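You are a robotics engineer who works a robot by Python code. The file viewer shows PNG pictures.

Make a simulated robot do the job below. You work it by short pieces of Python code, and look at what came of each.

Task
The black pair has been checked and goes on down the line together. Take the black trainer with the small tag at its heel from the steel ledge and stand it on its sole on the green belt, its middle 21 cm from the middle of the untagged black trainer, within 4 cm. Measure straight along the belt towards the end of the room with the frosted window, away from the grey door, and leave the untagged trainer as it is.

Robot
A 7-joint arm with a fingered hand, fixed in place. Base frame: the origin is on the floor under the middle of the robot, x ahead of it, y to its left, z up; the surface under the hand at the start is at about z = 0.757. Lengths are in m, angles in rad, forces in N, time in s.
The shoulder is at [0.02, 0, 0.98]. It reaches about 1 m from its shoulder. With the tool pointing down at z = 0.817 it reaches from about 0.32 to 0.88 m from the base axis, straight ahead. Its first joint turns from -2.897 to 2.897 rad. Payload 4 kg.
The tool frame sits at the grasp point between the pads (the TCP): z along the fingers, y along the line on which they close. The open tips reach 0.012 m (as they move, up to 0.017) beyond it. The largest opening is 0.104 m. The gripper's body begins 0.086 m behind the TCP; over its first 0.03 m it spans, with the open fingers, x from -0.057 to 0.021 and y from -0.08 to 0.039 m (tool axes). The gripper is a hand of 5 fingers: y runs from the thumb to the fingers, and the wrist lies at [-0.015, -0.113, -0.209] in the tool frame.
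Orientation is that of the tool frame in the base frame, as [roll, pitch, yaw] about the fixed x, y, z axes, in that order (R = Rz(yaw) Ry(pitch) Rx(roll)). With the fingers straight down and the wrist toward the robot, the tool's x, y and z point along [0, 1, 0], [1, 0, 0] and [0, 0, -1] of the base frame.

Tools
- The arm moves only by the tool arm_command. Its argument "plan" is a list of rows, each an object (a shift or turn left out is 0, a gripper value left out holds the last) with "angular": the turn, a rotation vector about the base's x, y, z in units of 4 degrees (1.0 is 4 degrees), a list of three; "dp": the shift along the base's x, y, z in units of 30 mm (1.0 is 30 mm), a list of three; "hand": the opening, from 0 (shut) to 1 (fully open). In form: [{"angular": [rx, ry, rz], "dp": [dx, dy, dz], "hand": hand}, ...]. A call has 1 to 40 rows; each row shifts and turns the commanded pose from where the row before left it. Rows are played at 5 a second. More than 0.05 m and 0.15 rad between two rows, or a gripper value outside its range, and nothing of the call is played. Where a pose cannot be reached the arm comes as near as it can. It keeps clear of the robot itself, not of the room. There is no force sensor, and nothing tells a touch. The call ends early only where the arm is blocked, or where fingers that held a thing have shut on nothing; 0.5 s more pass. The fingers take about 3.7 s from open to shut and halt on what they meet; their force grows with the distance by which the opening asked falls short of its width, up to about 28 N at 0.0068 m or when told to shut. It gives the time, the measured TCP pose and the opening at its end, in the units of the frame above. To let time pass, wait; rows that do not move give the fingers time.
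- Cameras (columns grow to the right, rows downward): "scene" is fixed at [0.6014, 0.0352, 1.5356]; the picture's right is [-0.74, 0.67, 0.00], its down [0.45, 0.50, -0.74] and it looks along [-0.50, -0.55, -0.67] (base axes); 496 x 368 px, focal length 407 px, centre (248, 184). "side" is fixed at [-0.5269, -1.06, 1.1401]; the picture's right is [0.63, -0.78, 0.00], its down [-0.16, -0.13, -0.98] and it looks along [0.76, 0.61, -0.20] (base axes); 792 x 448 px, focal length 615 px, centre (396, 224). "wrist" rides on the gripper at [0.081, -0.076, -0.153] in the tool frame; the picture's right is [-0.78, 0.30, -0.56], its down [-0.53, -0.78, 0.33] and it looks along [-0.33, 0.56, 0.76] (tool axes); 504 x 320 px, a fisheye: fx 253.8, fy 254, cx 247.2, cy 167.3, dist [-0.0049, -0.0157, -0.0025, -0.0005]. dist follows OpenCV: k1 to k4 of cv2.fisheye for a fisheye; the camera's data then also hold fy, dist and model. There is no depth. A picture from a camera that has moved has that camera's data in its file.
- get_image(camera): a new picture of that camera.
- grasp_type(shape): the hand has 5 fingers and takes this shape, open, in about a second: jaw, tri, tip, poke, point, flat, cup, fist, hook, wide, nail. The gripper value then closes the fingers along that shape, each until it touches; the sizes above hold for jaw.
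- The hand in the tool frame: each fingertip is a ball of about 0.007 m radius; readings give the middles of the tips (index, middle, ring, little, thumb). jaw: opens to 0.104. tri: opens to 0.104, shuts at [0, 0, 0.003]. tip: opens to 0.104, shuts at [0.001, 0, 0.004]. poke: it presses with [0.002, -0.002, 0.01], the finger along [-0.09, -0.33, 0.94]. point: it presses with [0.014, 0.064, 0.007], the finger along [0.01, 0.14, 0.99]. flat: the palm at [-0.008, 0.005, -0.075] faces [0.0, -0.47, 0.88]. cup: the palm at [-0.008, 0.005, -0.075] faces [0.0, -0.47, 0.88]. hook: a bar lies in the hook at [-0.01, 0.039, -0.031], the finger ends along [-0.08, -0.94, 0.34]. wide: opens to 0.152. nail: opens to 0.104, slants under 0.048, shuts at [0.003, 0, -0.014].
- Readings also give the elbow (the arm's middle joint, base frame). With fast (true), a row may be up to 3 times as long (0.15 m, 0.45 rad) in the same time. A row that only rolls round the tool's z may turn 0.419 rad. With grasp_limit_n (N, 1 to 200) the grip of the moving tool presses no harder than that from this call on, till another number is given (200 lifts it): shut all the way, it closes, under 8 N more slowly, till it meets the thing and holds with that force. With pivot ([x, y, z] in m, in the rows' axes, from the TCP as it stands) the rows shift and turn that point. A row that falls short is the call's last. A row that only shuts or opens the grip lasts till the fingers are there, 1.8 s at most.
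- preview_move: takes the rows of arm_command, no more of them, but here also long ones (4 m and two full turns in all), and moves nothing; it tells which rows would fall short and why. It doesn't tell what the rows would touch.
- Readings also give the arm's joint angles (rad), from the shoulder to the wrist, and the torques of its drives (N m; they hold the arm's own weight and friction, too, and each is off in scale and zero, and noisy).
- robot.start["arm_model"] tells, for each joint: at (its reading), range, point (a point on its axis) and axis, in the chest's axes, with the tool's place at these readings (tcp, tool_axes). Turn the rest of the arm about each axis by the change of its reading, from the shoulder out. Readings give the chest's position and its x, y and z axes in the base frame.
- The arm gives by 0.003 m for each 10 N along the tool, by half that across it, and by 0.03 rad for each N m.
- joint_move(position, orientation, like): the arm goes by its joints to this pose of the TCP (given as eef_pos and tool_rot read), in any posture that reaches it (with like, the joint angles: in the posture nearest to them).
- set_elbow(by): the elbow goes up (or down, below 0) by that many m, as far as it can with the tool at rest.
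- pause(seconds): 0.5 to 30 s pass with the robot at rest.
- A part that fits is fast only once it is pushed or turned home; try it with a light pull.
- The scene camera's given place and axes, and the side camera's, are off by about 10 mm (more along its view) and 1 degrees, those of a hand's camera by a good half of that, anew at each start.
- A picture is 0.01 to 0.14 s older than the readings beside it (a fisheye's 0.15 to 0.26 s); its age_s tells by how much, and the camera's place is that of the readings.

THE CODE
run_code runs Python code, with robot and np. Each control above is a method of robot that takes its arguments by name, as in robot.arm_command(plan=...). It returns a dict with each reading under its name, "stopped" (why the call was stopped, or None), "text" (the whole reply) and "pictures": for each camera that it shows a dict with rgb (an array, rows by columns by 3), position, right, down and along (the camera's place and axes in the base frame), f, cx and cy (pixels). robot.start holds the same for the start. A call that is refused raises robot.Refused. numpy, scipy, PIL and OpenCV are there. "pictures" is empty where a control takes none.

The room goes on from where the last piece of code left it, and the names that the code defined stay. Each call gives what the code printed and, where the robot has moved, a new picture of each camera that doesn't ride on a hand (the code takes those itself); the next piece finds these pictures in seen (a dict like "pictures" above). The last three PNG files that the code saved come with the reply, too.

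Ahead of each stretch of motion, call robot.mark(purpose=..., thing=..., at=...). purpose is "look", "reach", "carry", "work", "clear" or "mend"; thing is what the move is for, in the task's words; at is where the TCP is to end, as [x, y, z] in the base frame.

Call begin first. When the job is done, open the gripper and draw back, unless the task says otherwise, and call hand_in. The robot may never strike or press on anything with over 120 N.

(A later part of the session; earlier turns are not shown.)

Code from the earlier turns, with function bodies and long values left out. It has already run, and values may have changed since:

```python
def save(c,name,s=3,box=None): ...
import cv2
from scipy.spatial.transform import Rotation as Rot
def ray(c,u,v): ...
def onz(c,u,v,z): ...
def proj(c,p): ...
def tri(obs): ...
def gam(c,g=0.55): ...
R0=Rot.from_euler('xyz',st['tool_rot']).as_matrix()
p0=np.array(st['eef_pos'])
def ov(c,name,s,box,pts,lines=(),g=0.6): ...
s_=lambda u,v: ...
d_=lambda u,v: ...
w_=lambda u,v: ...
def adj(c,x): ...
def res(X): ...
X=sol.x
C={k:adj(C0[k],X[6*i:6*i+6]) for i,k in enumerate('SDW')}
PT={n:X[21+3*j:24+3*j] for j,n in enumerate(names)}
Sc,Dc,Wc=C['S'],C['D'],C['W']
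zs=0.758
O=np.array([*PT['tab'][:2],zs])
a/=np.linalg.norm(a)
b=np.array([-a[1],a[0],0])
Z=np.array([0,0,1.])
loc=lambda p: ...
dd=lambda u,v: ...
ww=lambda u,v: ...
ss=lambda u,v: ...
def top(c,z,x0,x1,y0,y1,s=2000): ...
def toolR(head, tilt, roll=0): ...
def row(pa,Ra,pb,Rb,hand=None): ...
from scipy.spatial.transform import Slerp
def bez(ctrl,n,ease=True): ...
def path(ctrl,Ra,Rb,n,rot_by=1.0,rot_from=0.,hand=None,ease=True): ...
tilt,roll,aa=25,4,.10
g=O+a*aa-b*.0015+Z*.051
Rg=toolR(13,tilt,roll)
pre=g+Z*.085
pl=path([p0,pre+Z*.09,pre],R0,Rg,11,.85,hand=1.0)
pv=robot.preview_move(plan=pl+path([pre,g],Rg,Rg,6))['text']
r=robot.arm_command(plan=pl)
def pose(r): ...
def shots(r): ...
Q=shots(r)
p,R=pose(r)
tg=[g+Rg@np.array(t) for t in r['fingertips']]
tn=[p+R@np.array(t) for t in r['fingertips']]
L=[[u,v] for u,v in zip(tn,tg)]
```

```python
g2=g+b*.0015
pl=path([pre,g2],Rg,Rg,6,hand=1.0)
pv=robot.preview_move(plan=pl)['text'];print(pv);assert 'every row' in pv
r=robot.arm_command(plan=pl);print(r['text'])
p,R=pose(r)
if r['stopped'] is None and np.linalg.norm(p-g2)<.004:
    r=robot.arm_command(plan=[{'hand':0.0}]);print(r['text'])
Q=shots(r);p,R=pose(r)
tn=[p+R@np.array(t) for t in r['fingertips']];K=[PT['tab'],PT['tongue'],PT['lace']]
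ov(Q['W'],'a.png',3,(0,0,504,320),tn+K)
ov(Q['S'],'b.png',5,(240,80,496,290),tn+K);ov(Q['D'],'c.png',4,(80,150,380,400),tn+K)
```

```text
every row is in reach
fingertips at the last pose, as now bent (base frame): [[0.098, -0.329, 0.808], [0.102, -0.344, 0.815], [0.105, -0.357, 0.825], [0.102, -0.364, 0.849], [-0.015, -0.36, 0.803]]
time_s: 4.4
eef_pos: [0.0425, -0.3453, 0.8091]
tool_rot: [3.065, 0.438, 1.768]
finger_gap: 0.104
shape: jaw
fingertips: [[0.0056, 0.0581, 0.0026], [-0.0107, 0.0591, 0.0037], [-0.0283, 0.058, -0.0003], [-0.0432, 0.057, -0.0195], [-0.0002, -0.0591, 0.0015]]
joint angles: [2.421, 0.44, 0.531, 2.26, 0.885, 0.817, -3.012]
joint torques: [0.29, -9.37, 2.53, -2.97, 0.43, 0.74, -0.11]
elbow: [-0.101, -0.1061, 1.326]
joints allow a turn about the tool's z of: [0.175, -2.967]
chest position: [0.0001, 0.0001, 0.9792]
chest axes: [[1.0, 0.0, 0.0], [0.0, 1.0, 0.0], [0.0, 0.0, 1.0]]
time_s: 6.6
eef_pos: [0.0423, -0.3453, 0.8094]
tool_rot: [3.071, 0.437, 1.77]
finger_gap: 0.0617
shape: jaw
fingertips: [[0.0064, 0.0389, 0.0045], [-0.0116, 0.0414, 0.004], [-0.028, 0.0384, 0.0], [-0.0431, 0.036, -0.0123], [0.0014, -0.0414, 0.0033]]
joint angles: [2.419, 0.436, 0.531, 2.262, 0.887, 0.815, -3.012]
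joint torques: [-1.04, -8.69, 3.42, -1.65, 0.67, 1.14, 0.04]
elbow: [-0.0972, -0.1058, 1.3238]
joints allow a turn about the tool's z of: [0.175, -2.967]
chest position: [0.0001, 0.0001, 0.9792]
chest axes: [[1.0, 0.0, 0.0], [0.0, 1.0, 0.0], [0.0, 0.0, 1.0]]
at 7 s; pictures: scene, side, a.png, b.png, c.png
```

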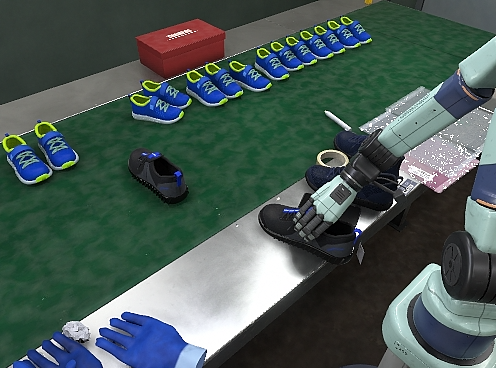

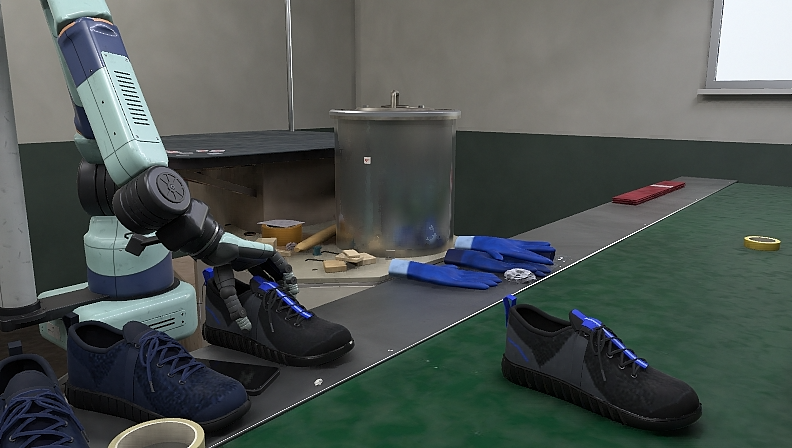

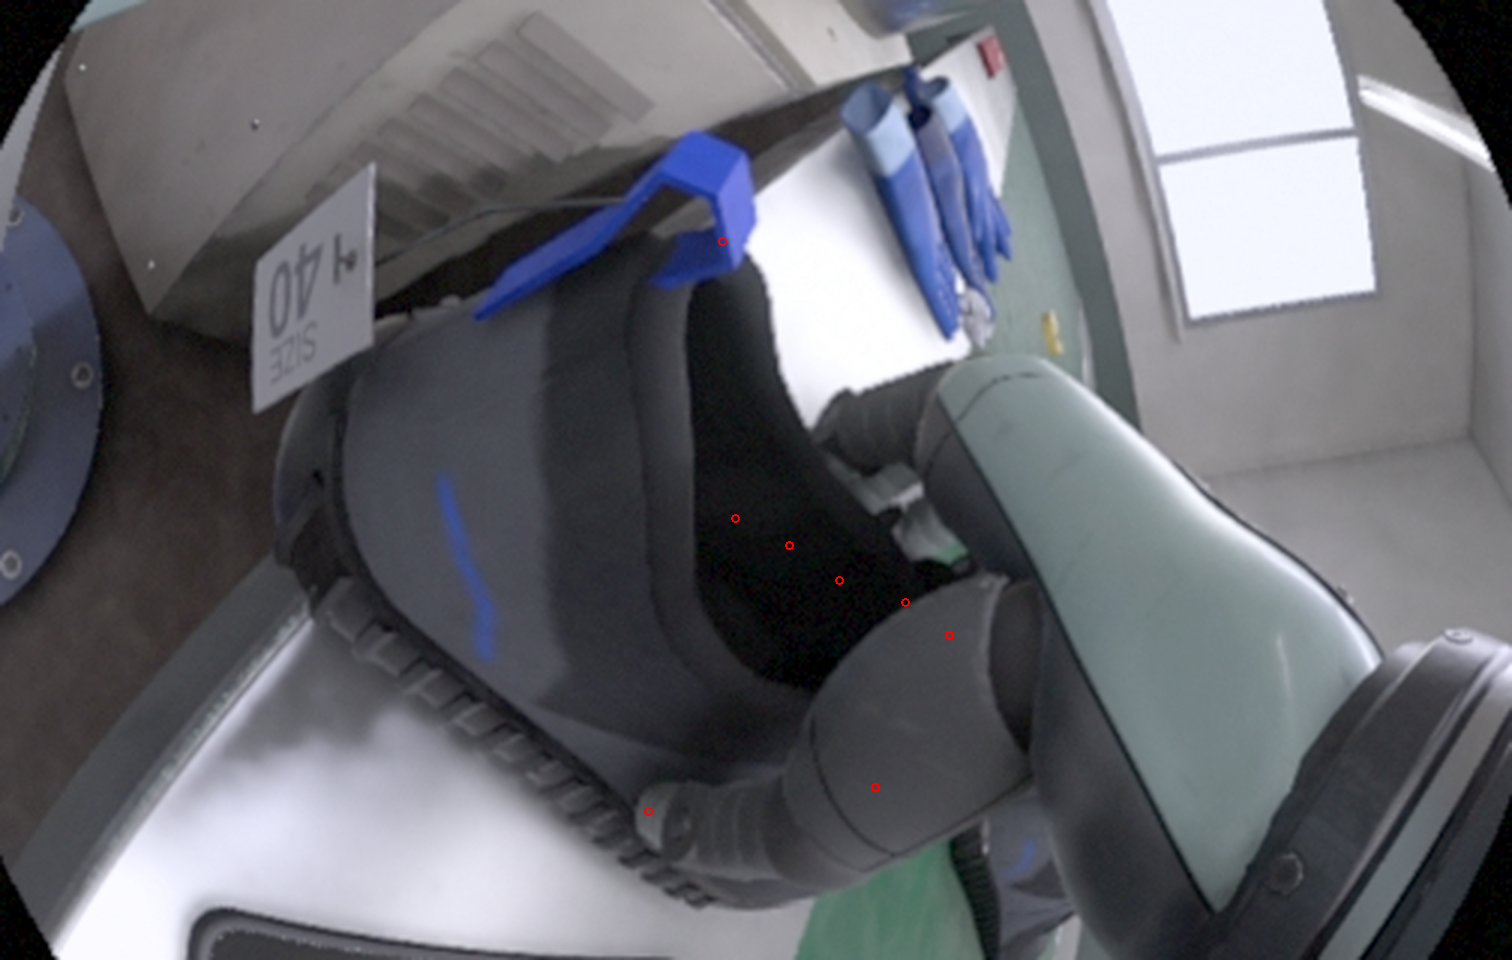

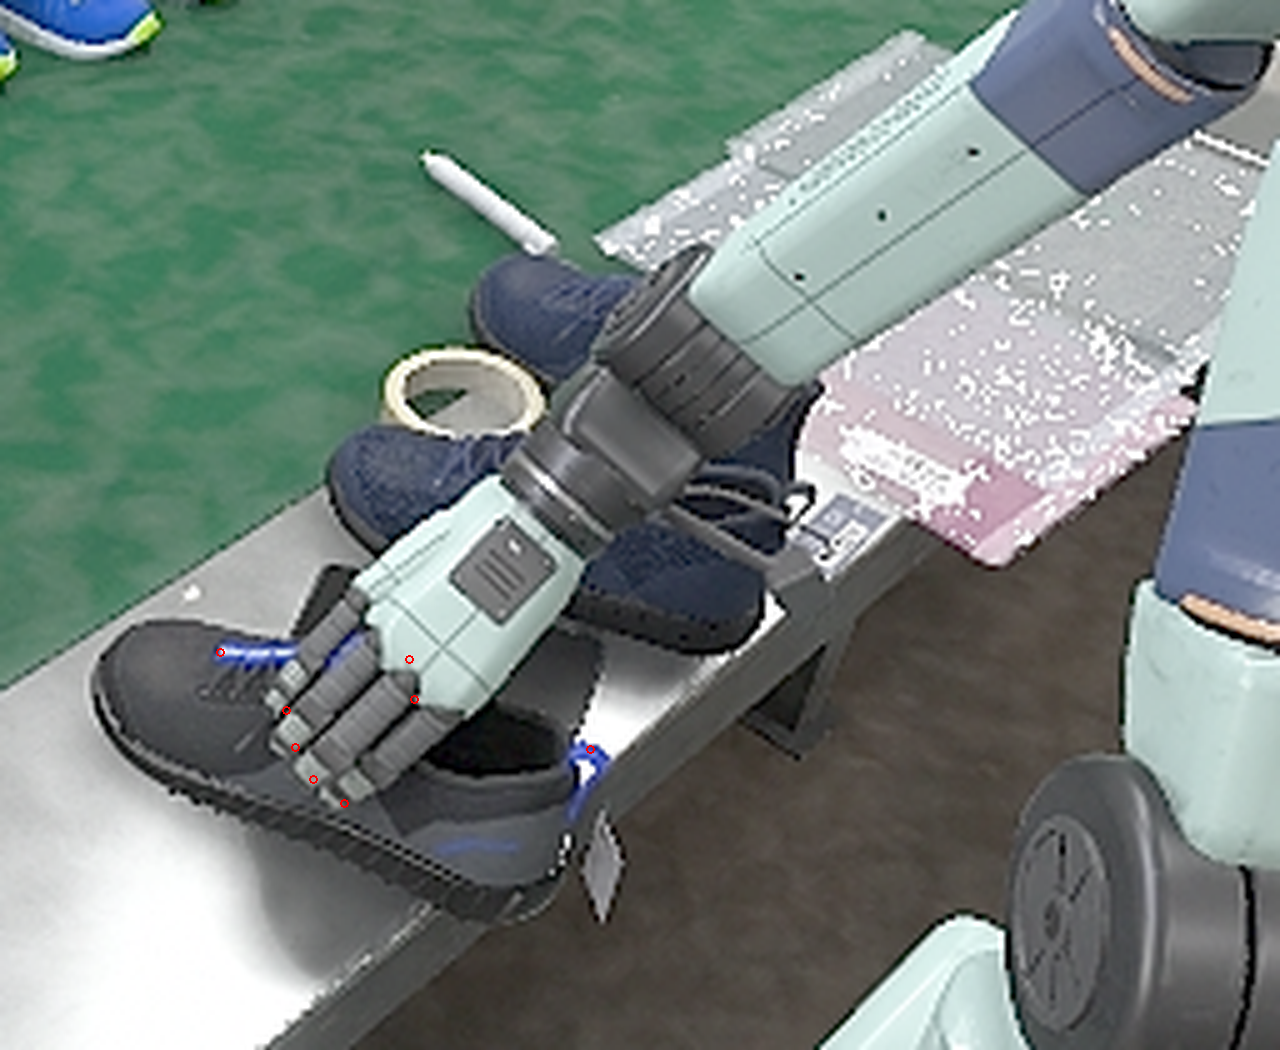

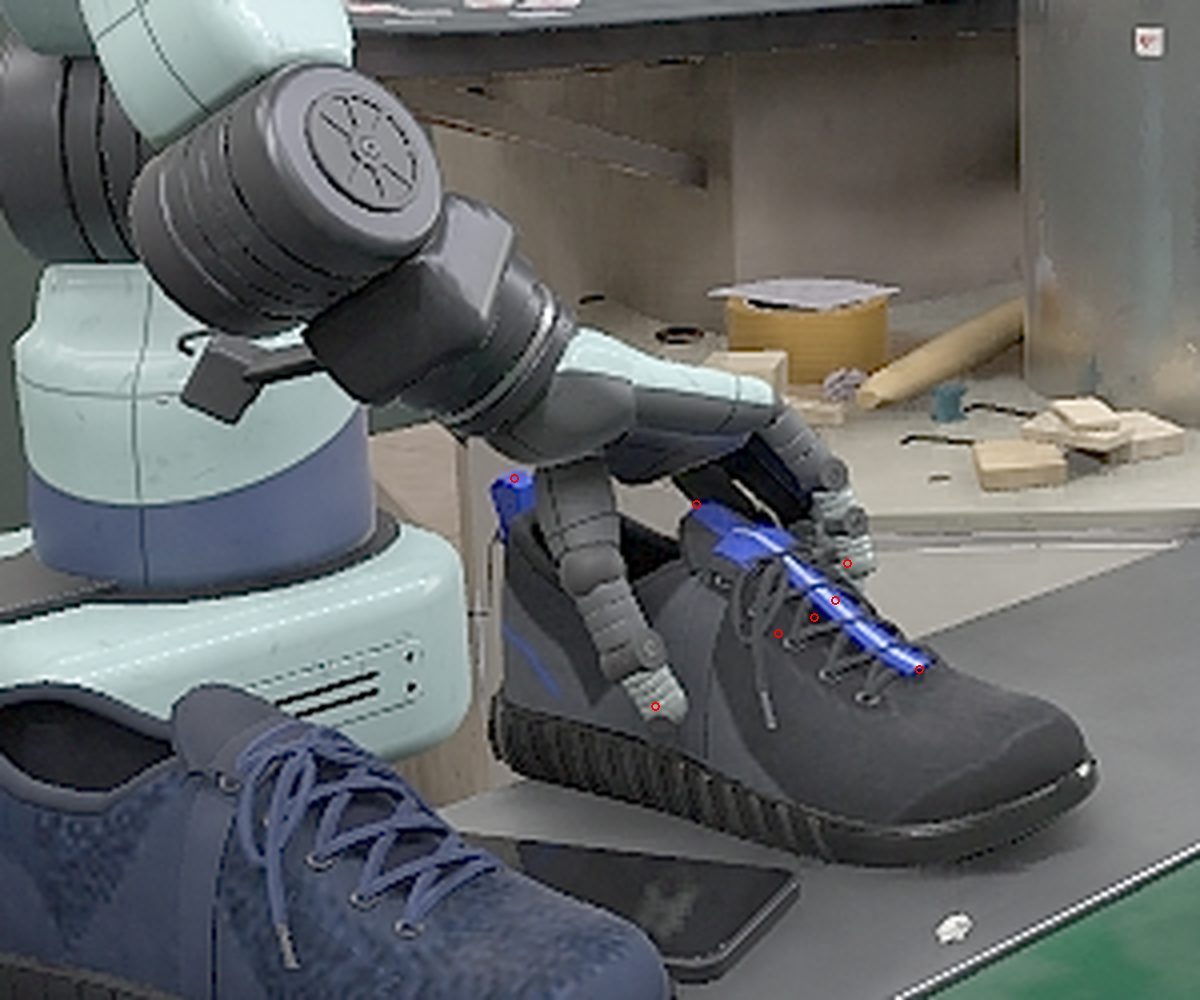

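```python
Qg=Q;pg,Rgm=p,R
ab=PT['blace']-PT['btab'];ab[2]=0;ab/=np.linalg.norm(ab)
midU=PT['btab']+ab*.126;along=np.array([1,-.004,0]);midT=midU+along*.21
t=midT-ab*.026;t[2]=g2[2];t[1]+=.002;Rt=toolR(-1,tilt,roll)
print(midU,midT,t,np.linalg.norm(t+Rt@[-.015,-.113,-.209]-[.02,0,.98]))
up=g2+np.array([.015,-.003,.06])
pl=path([g2,g2+Z*.04,up],Rg,Rg,5)
pl2=path([up,up+[.06,-.015,.03],[.42,-.42,.90],t+[0,.05,.06],t+Z*.025],Rg,Rt,20,.7)
pv=robot.preview_move(plan=pl+pl2+path([t+Z*.025,t],Rt,Rt,3))['text'];print(pv);assert 'every row' in pv
robot.mark(purpose='carry',thing='black trainer with the small tag at its heel',at=list(map(float,t)))
r=robot.arm_command(plan=pl);print(r['text'])
Kt=[Rgm.T@(k-pg) for k in K]
Q=shots(r);p,R=pose(r);Kn=[p+R@k for k in Kt]
ov(Q['W'],'a.png',3,(0,0,504,320),Kn)
ov(Q['S'],'b.png',5,(240,80,496,290),Kn);ov(Q['D'],'c.png',4,(80,150,380,400),Kn)
```

```text
[ 0.2023 -0.8055  0.8654] [ 0.4123 -0.8063  0.8654] [ 0.4127 -0.7784  0.809 ] 0.7509478066073897
every row is in reach
fingertips at the last pose, as now bent (base frame): [[0.453, -0.774, 0.806], [0.454, -0.79, 0.813], [0.451, -0.803, 0.824], [0.447, -0.812, 0.841], [0.373, -0.777, 0.804]]
time_s: 8.0
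eef_pos: [0.0564, -0.3479, 0.8692]
tool_rot: [3.065, 0.435, 1.767]
finger_gap: 0.0581
shape: jaw
fingertips: [[0.0058, 0.0406, 0.0046], [-0.0116, 0.0414, 0.004], [-0.028, 0.0384, 0.0], [-0.0431, 0.036, -0.0123], [0.0014, -0.0414, 0.0033]]
joint angles: [2.405, 0.25, 0.552, 2.243, 0.892, 0.96, -2.862]
joint torques: [0.24, -7.77, 1.73, -5.37, 0.87, 0.99, -0.1]
elbow: [-0.0491, -0.0623, 1.3463]
joints allow a turn about the tool's z of: [1.396, -2.793]
chest position: [0.0001, 0.0001, 0.9792]
chest axes: [[1.0, 0.0, 0.0], [0.0, 1.0, 0.0], [0.0, 0.0, 1.0]]
at 8 s; pictures: scene, side, a.png, b.png, c.png
```

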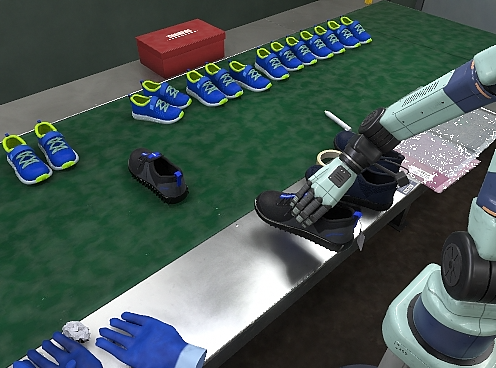

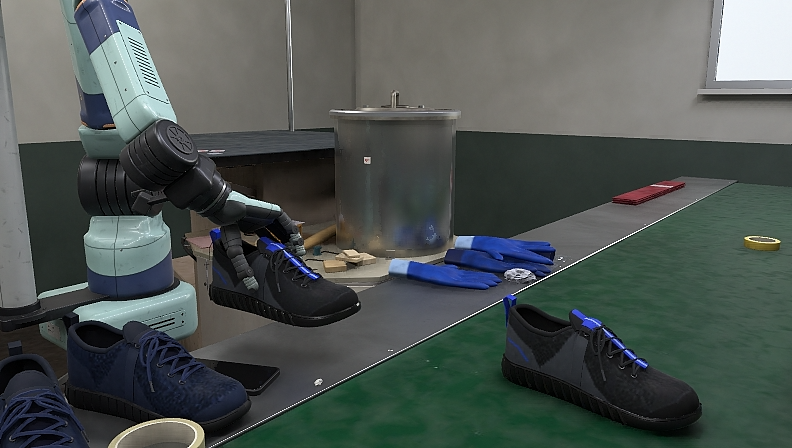

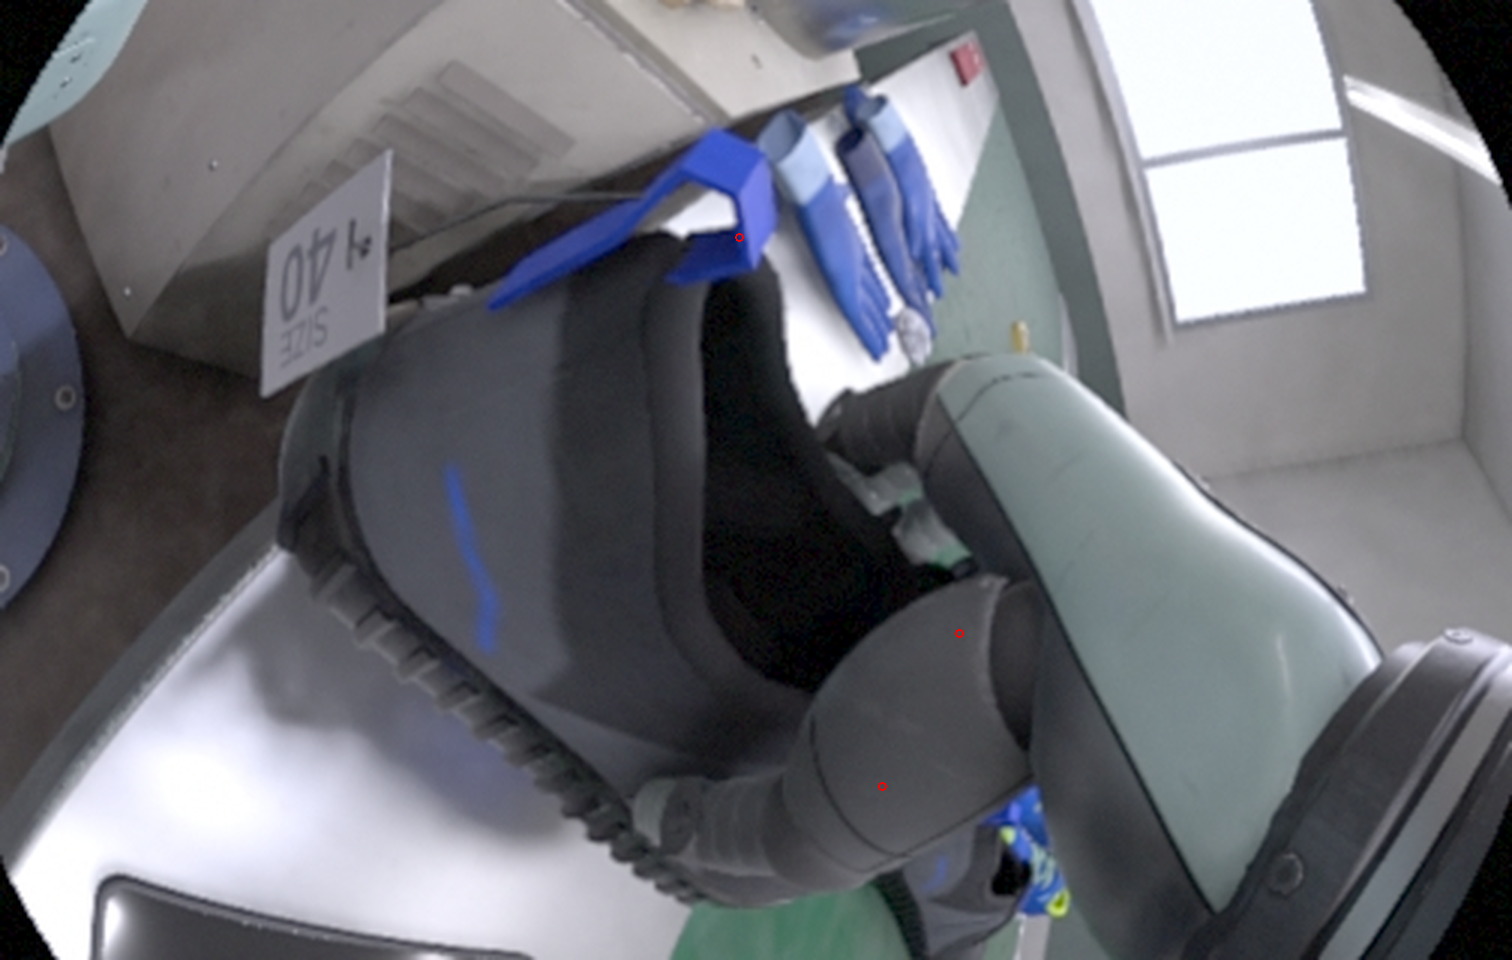

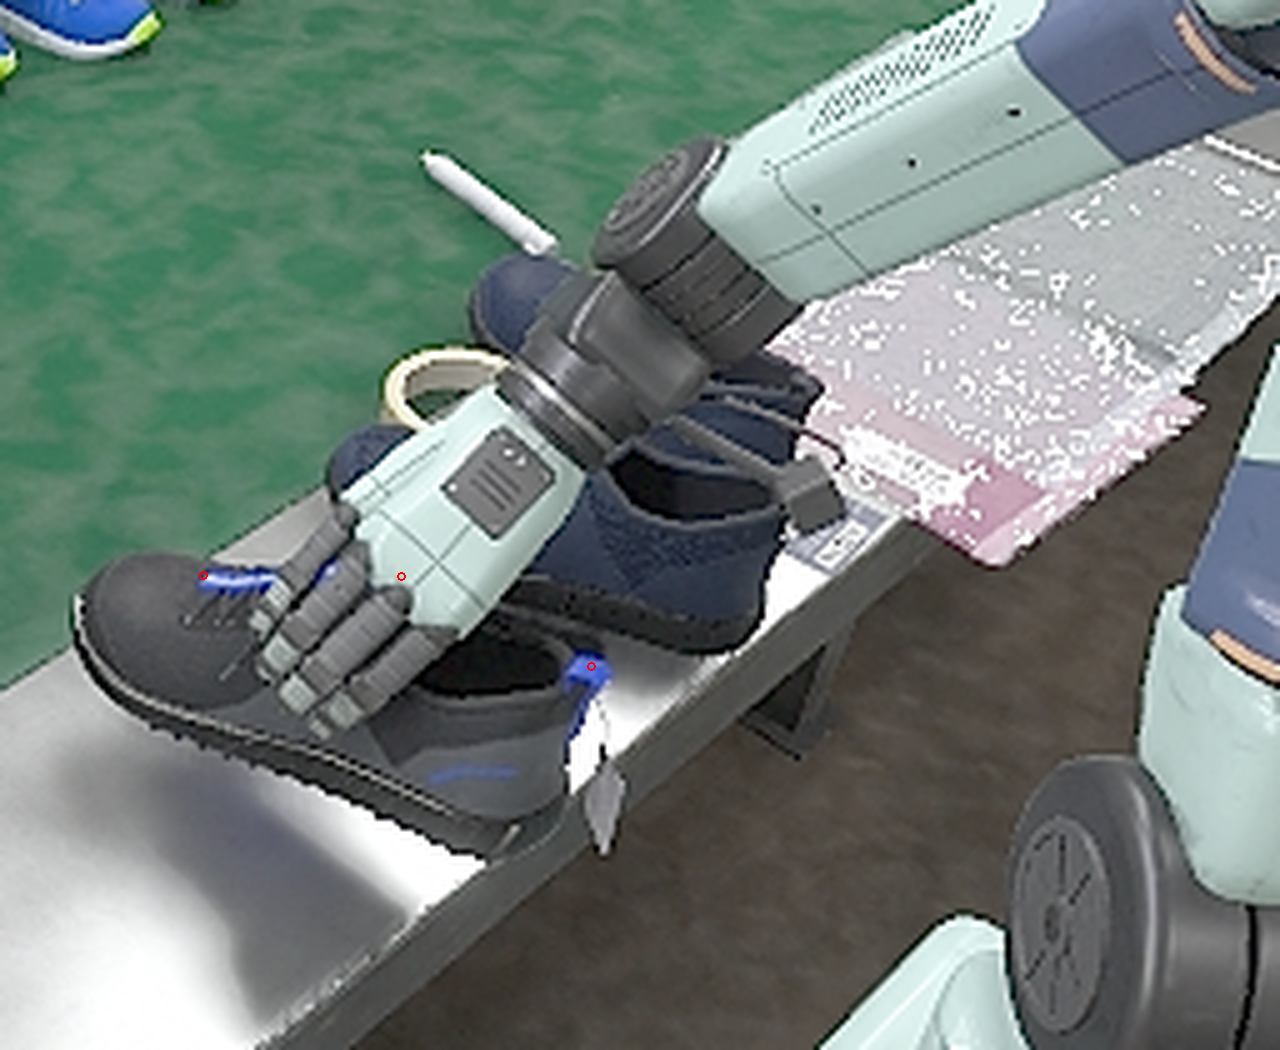

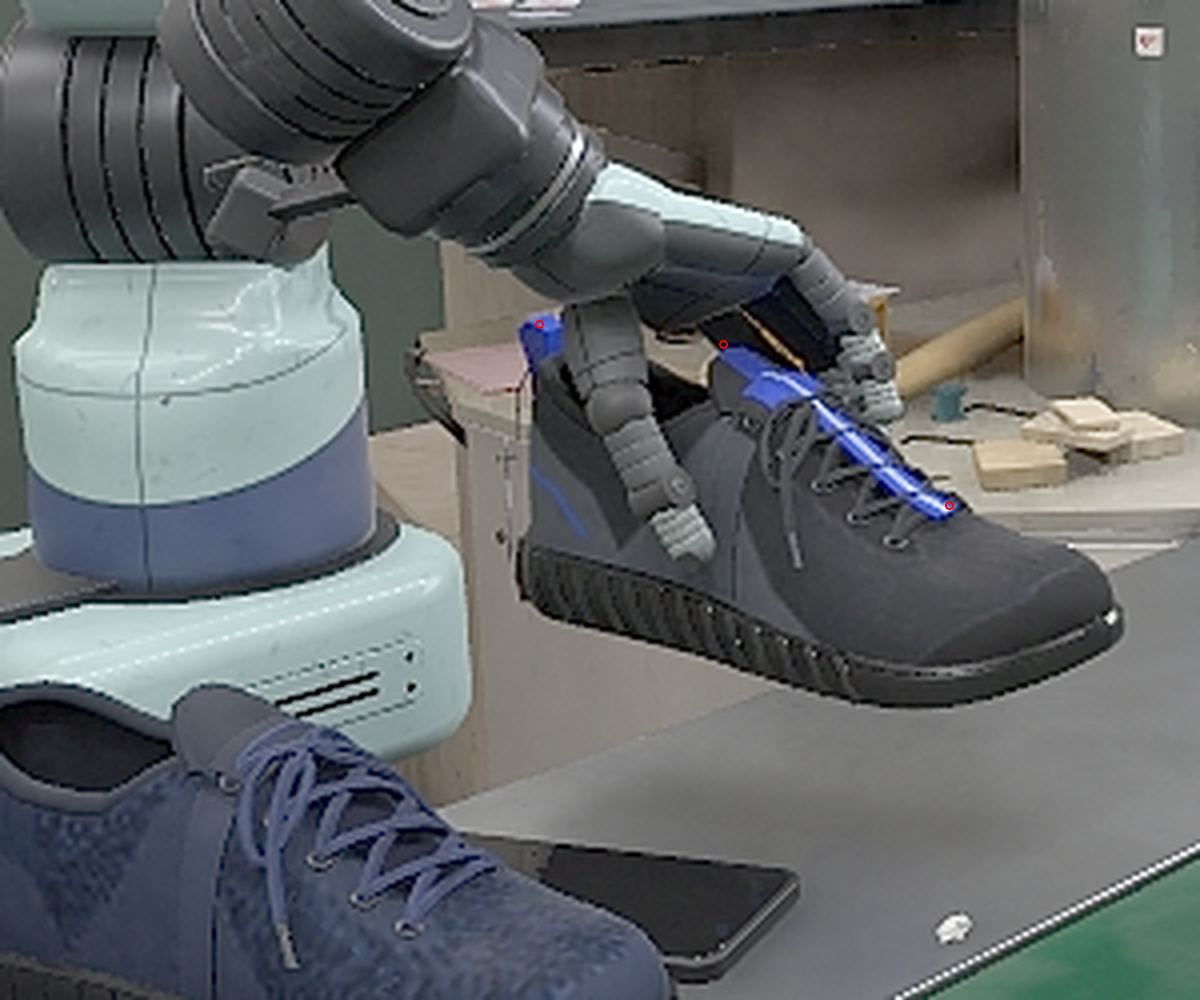

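```python
hov=t+Z*.022
ctrl=[up,up+[.08,-.015,.025],[.42,-.42,.89],t+[0,.06,.06],hov]
ps,_=bez(ctrl,20);print(np.array(ps))
for q in ps:
    if q[1]-.16<-.66: assert q[0]-.05>.25+.025,q
pl=path(ctrl,Rg,Rt,20,.7)
assert max(np.linalg.norm(x['dp'])*.03 for x in pl)<.05
pv=robot.preview_move(plan=pl+path([hov,t],Rt,Rt,3))['text'];print(pv);assert 'every row' in pv
r=robot.arm_command(plan=pl);print(r['text'])
Q=shots(r);p,R=pose(r);Kn=[p+R@k for k in Kt]+[PT['btab'],PT['blace']];tn=[p+R@np.array(x) for x in r['fingertips']]
ov(Q['W'],'a.png',3,(0,0,504,320),Kn[:3])
ov(Q['S'],'b.png',6,(0,90,230,290),Kn+tn);ov(Q['D'],'c.png',4,(470,170,792,448),Kn+tn)
```

```text
[[ 0.0687 -0.3522  0.8721]
 [ 0.0863 -0.356   0.8754]
 [ 0.1088 -0.3617  0.8785]
 [ 0.1355 -0.3699  0.881 ]
 [ 0.1653 -0.3811  0.883 ]
 [ 0.1972 -0.3959  0.8842]
 [ 0.2299 -0.4146  0.8846]
 [ 0.2623 -0.4376  0.8843]
 [ 0.2932 -0.4645  0.8831]
 [ 0.3213 -0.4952  0.881 ]
 [ 0.3458 -0.5287  0.8782]
 [ 0.3662 -0.5641  0.8747]
 [ 0.3824 -0.6001  0.8705]
 [ 0.3944 -0.6356  0.8657]
 [ 0.4028 -0.6693  0.8605]
 [ 0.4082 -0.7003  0.8549]
 [ 0.4111 -0.7275  0.8489]
 [ 0.4124 -0.7501  0.8428]
 [ 0.4127 -0.7673  0.8366]
 [ 0.4127 -0.7784  0.831 ]]
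every row is in reach
fingertips at the last pose, as now bent (base frame): [[0.454, -0.774, 0.806], [0.454, -0.79, 0.814], [0.451, -0.803, 0.824], [0.447, -0.812, 0.841], [0.373, -0.777, 0.804]]
time_s: 12.5
eef_pos: [0.4125, -0.7779, 0.833]
tool_rot: [3.064, 0.433, 1.524]
finger_gap: 0.0581
shape: jaw
fingertips: [[0.0058, 0.0406, 0.0046], [-0.0116, 0.0414, 0.004], [-0.028, 0.0384, 0.0], [-0.0431, 0.036, -0.0123], [0.0003, -0.041, 0.0029]]
joint angles: [1.225, 1.368, 0.126, 0.3, 0.524, 0.897, -1.569]
joint torques: [0.05, -23.4, 1.28, -9.22, 0.83, -1.07, -0.13]
elbow: [0.1451, -0.3465, 1.0535]
joints allow a turn about the tool's z of: [1.222, 0.0]
chest position: [0.0001, 0.0, 0.9792]
chest axes: [[1.0, 0.0, 0.0], [0.0, 1.0, 0.0001], [0.0, -0.0001, 1.0]]
at 13 s; pictures: scene, side, a.png, b.png, c.png
```

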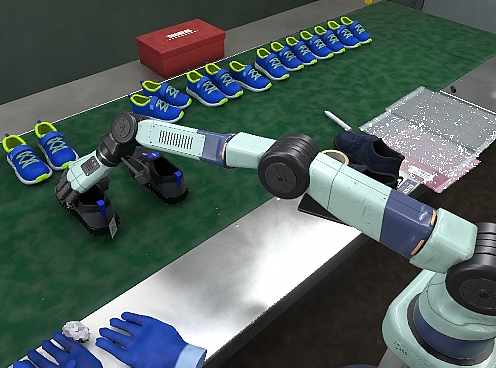

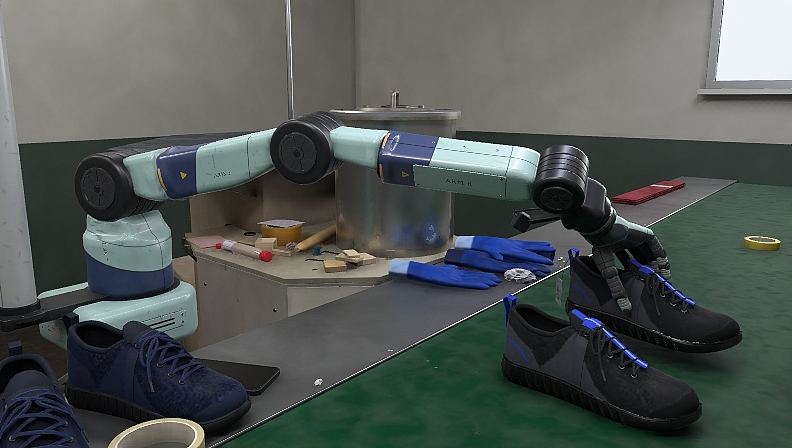

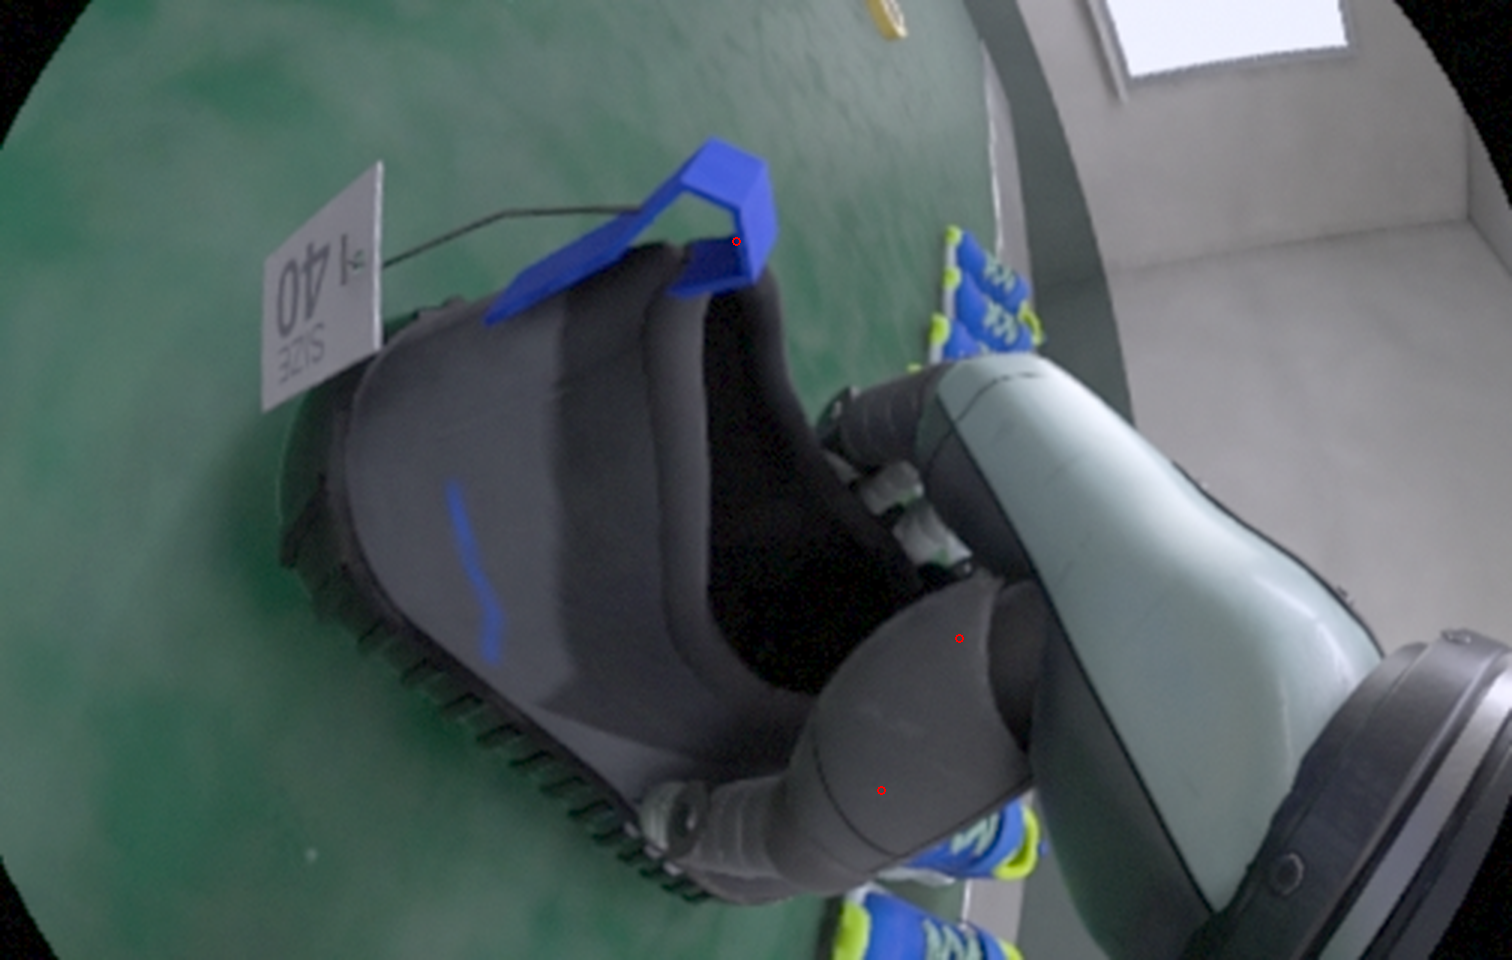

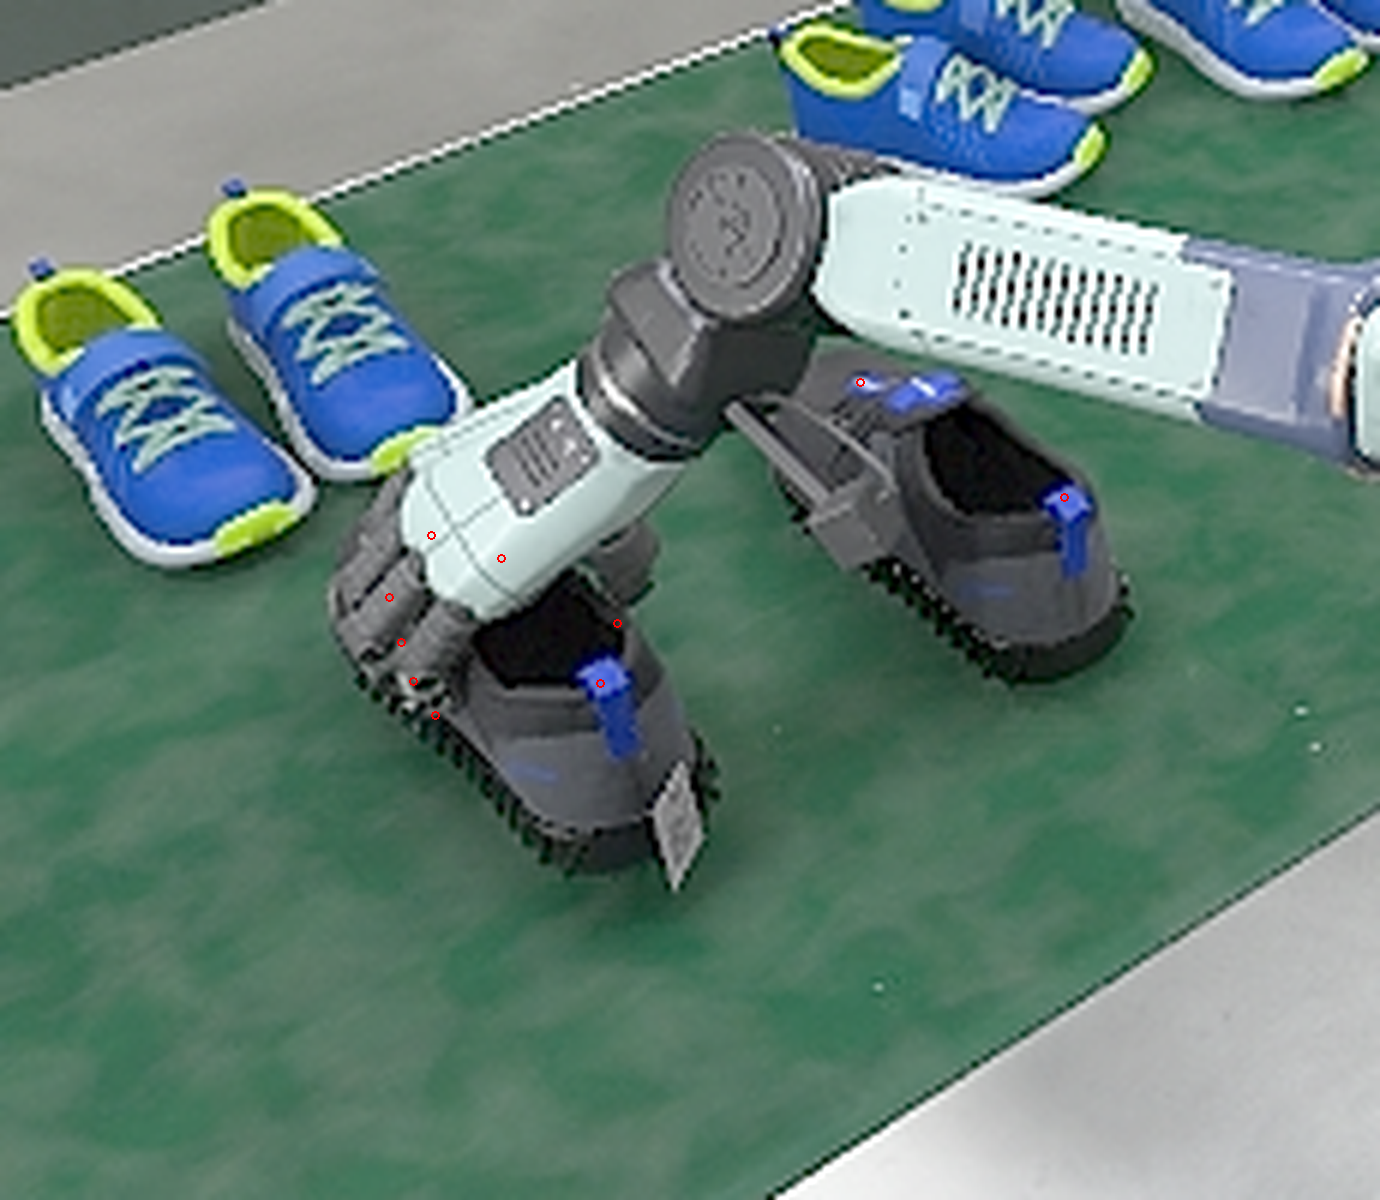

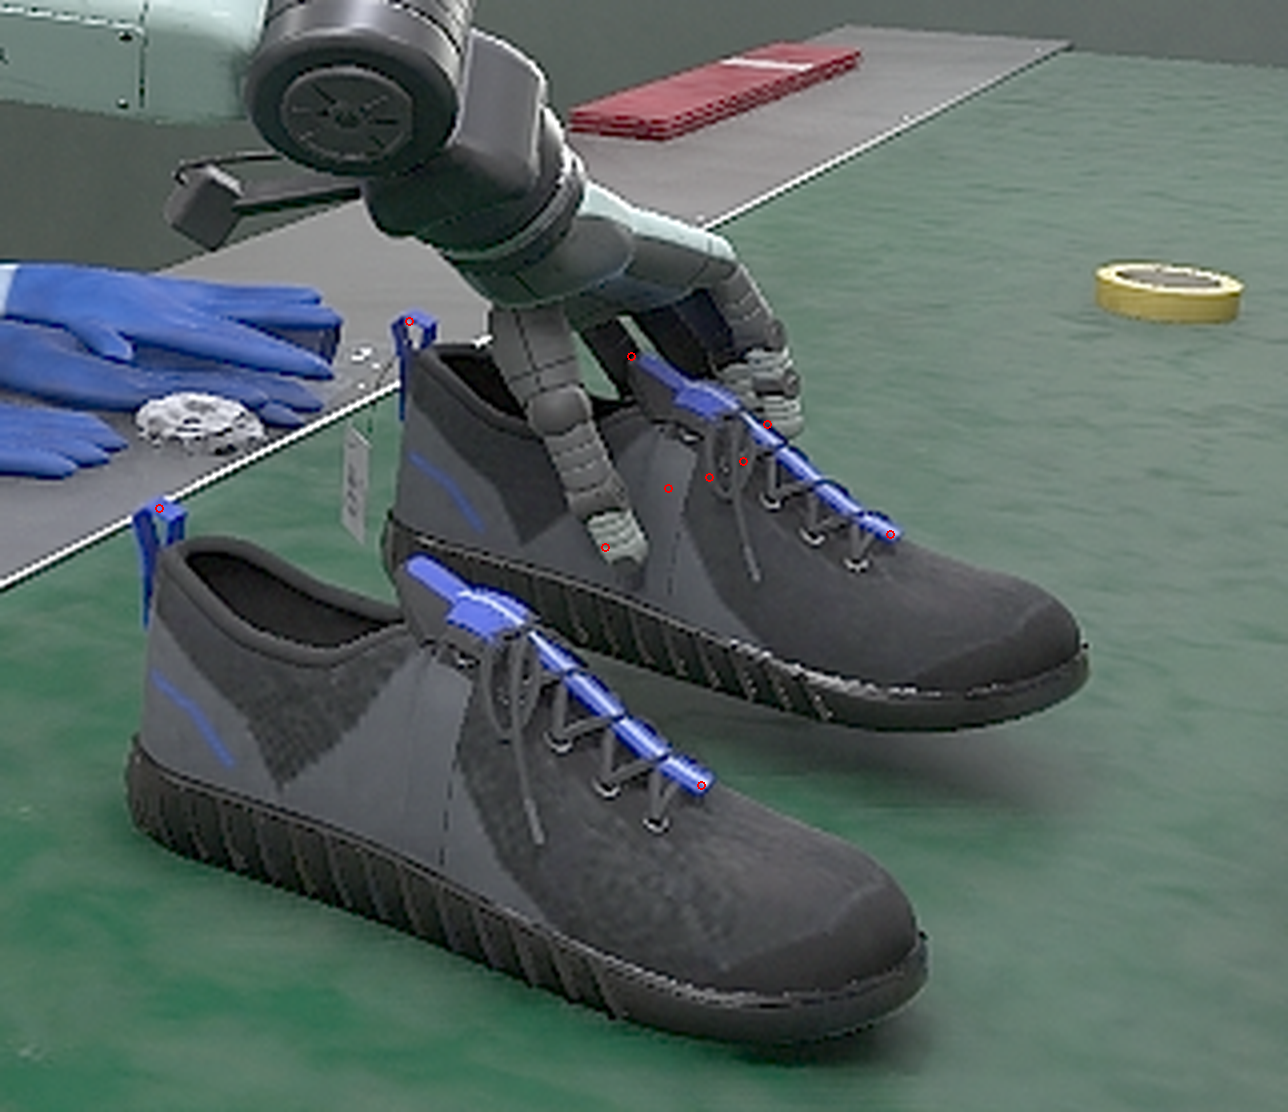

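```python
print('tab now',tri([(Q['S'],603/6,90+673/6),(Q['D'],470+415/4,170+318/4)]),'partner',PT['btab'])
t2=t-Z*.003
r=robot.arm_command(plan=path([hov,t2],Rt,Rt,4));print(r['text'])
Q=shots(r);p,R=pose(r);Kn=[p+R@k for k in Kt]+[PT['btab'],PT['blace']]
ov(Q['W'],'a.png',3,(0,0,504,320),Kn[:3])
ov(Q['S'],'b.png',6,(0,90,230,290),Kn);ov(Q['D'],'c.png',4,(470,170,792,448),Kn)
```

```text
tab now (array([ 0.4103, -0.6826,  0.8929]), [0.0005, 0.0005]) partner [ 0.2046 -0.6795  0.8654]
time_s: 13.8
eef_pos: [0.4122, -0.7769, 0.8075]
tool_rot: [3.065, 0.436, 1.525]
finger_gap: 0.0582
shape: jaw
fingertips: [[0.0058, 0.0406, 0.0046], [-0.0116, 0.0414, 0.004], [-0.0271, 0.0391, 0.0004], [-0.0431, 0.036, -0.0123], [0.0003, -0.041, 0.0029]]
joint angles: [1.23, 1.381, 0.14, 0.346, 0.531, 0.846, -1.609]
joint torques: [0.2, -22.45, 1.13, -8.49, 0.5, -0.92, -0.09]
elbow: [0.1475, -0.3519, 1.0532]
joints allow a turn about the tool's z of: [1.047, 0.0]
chest position: [0.0001, 0.0001, 0.9792]
chest axes: [[1.0, 0.0, 0.0], [0.0, 1.0, 0.0], [0.0, 0.0, 1.0]]
at 14 s; pictures: scene, side, a.png, b.png, c.png
```

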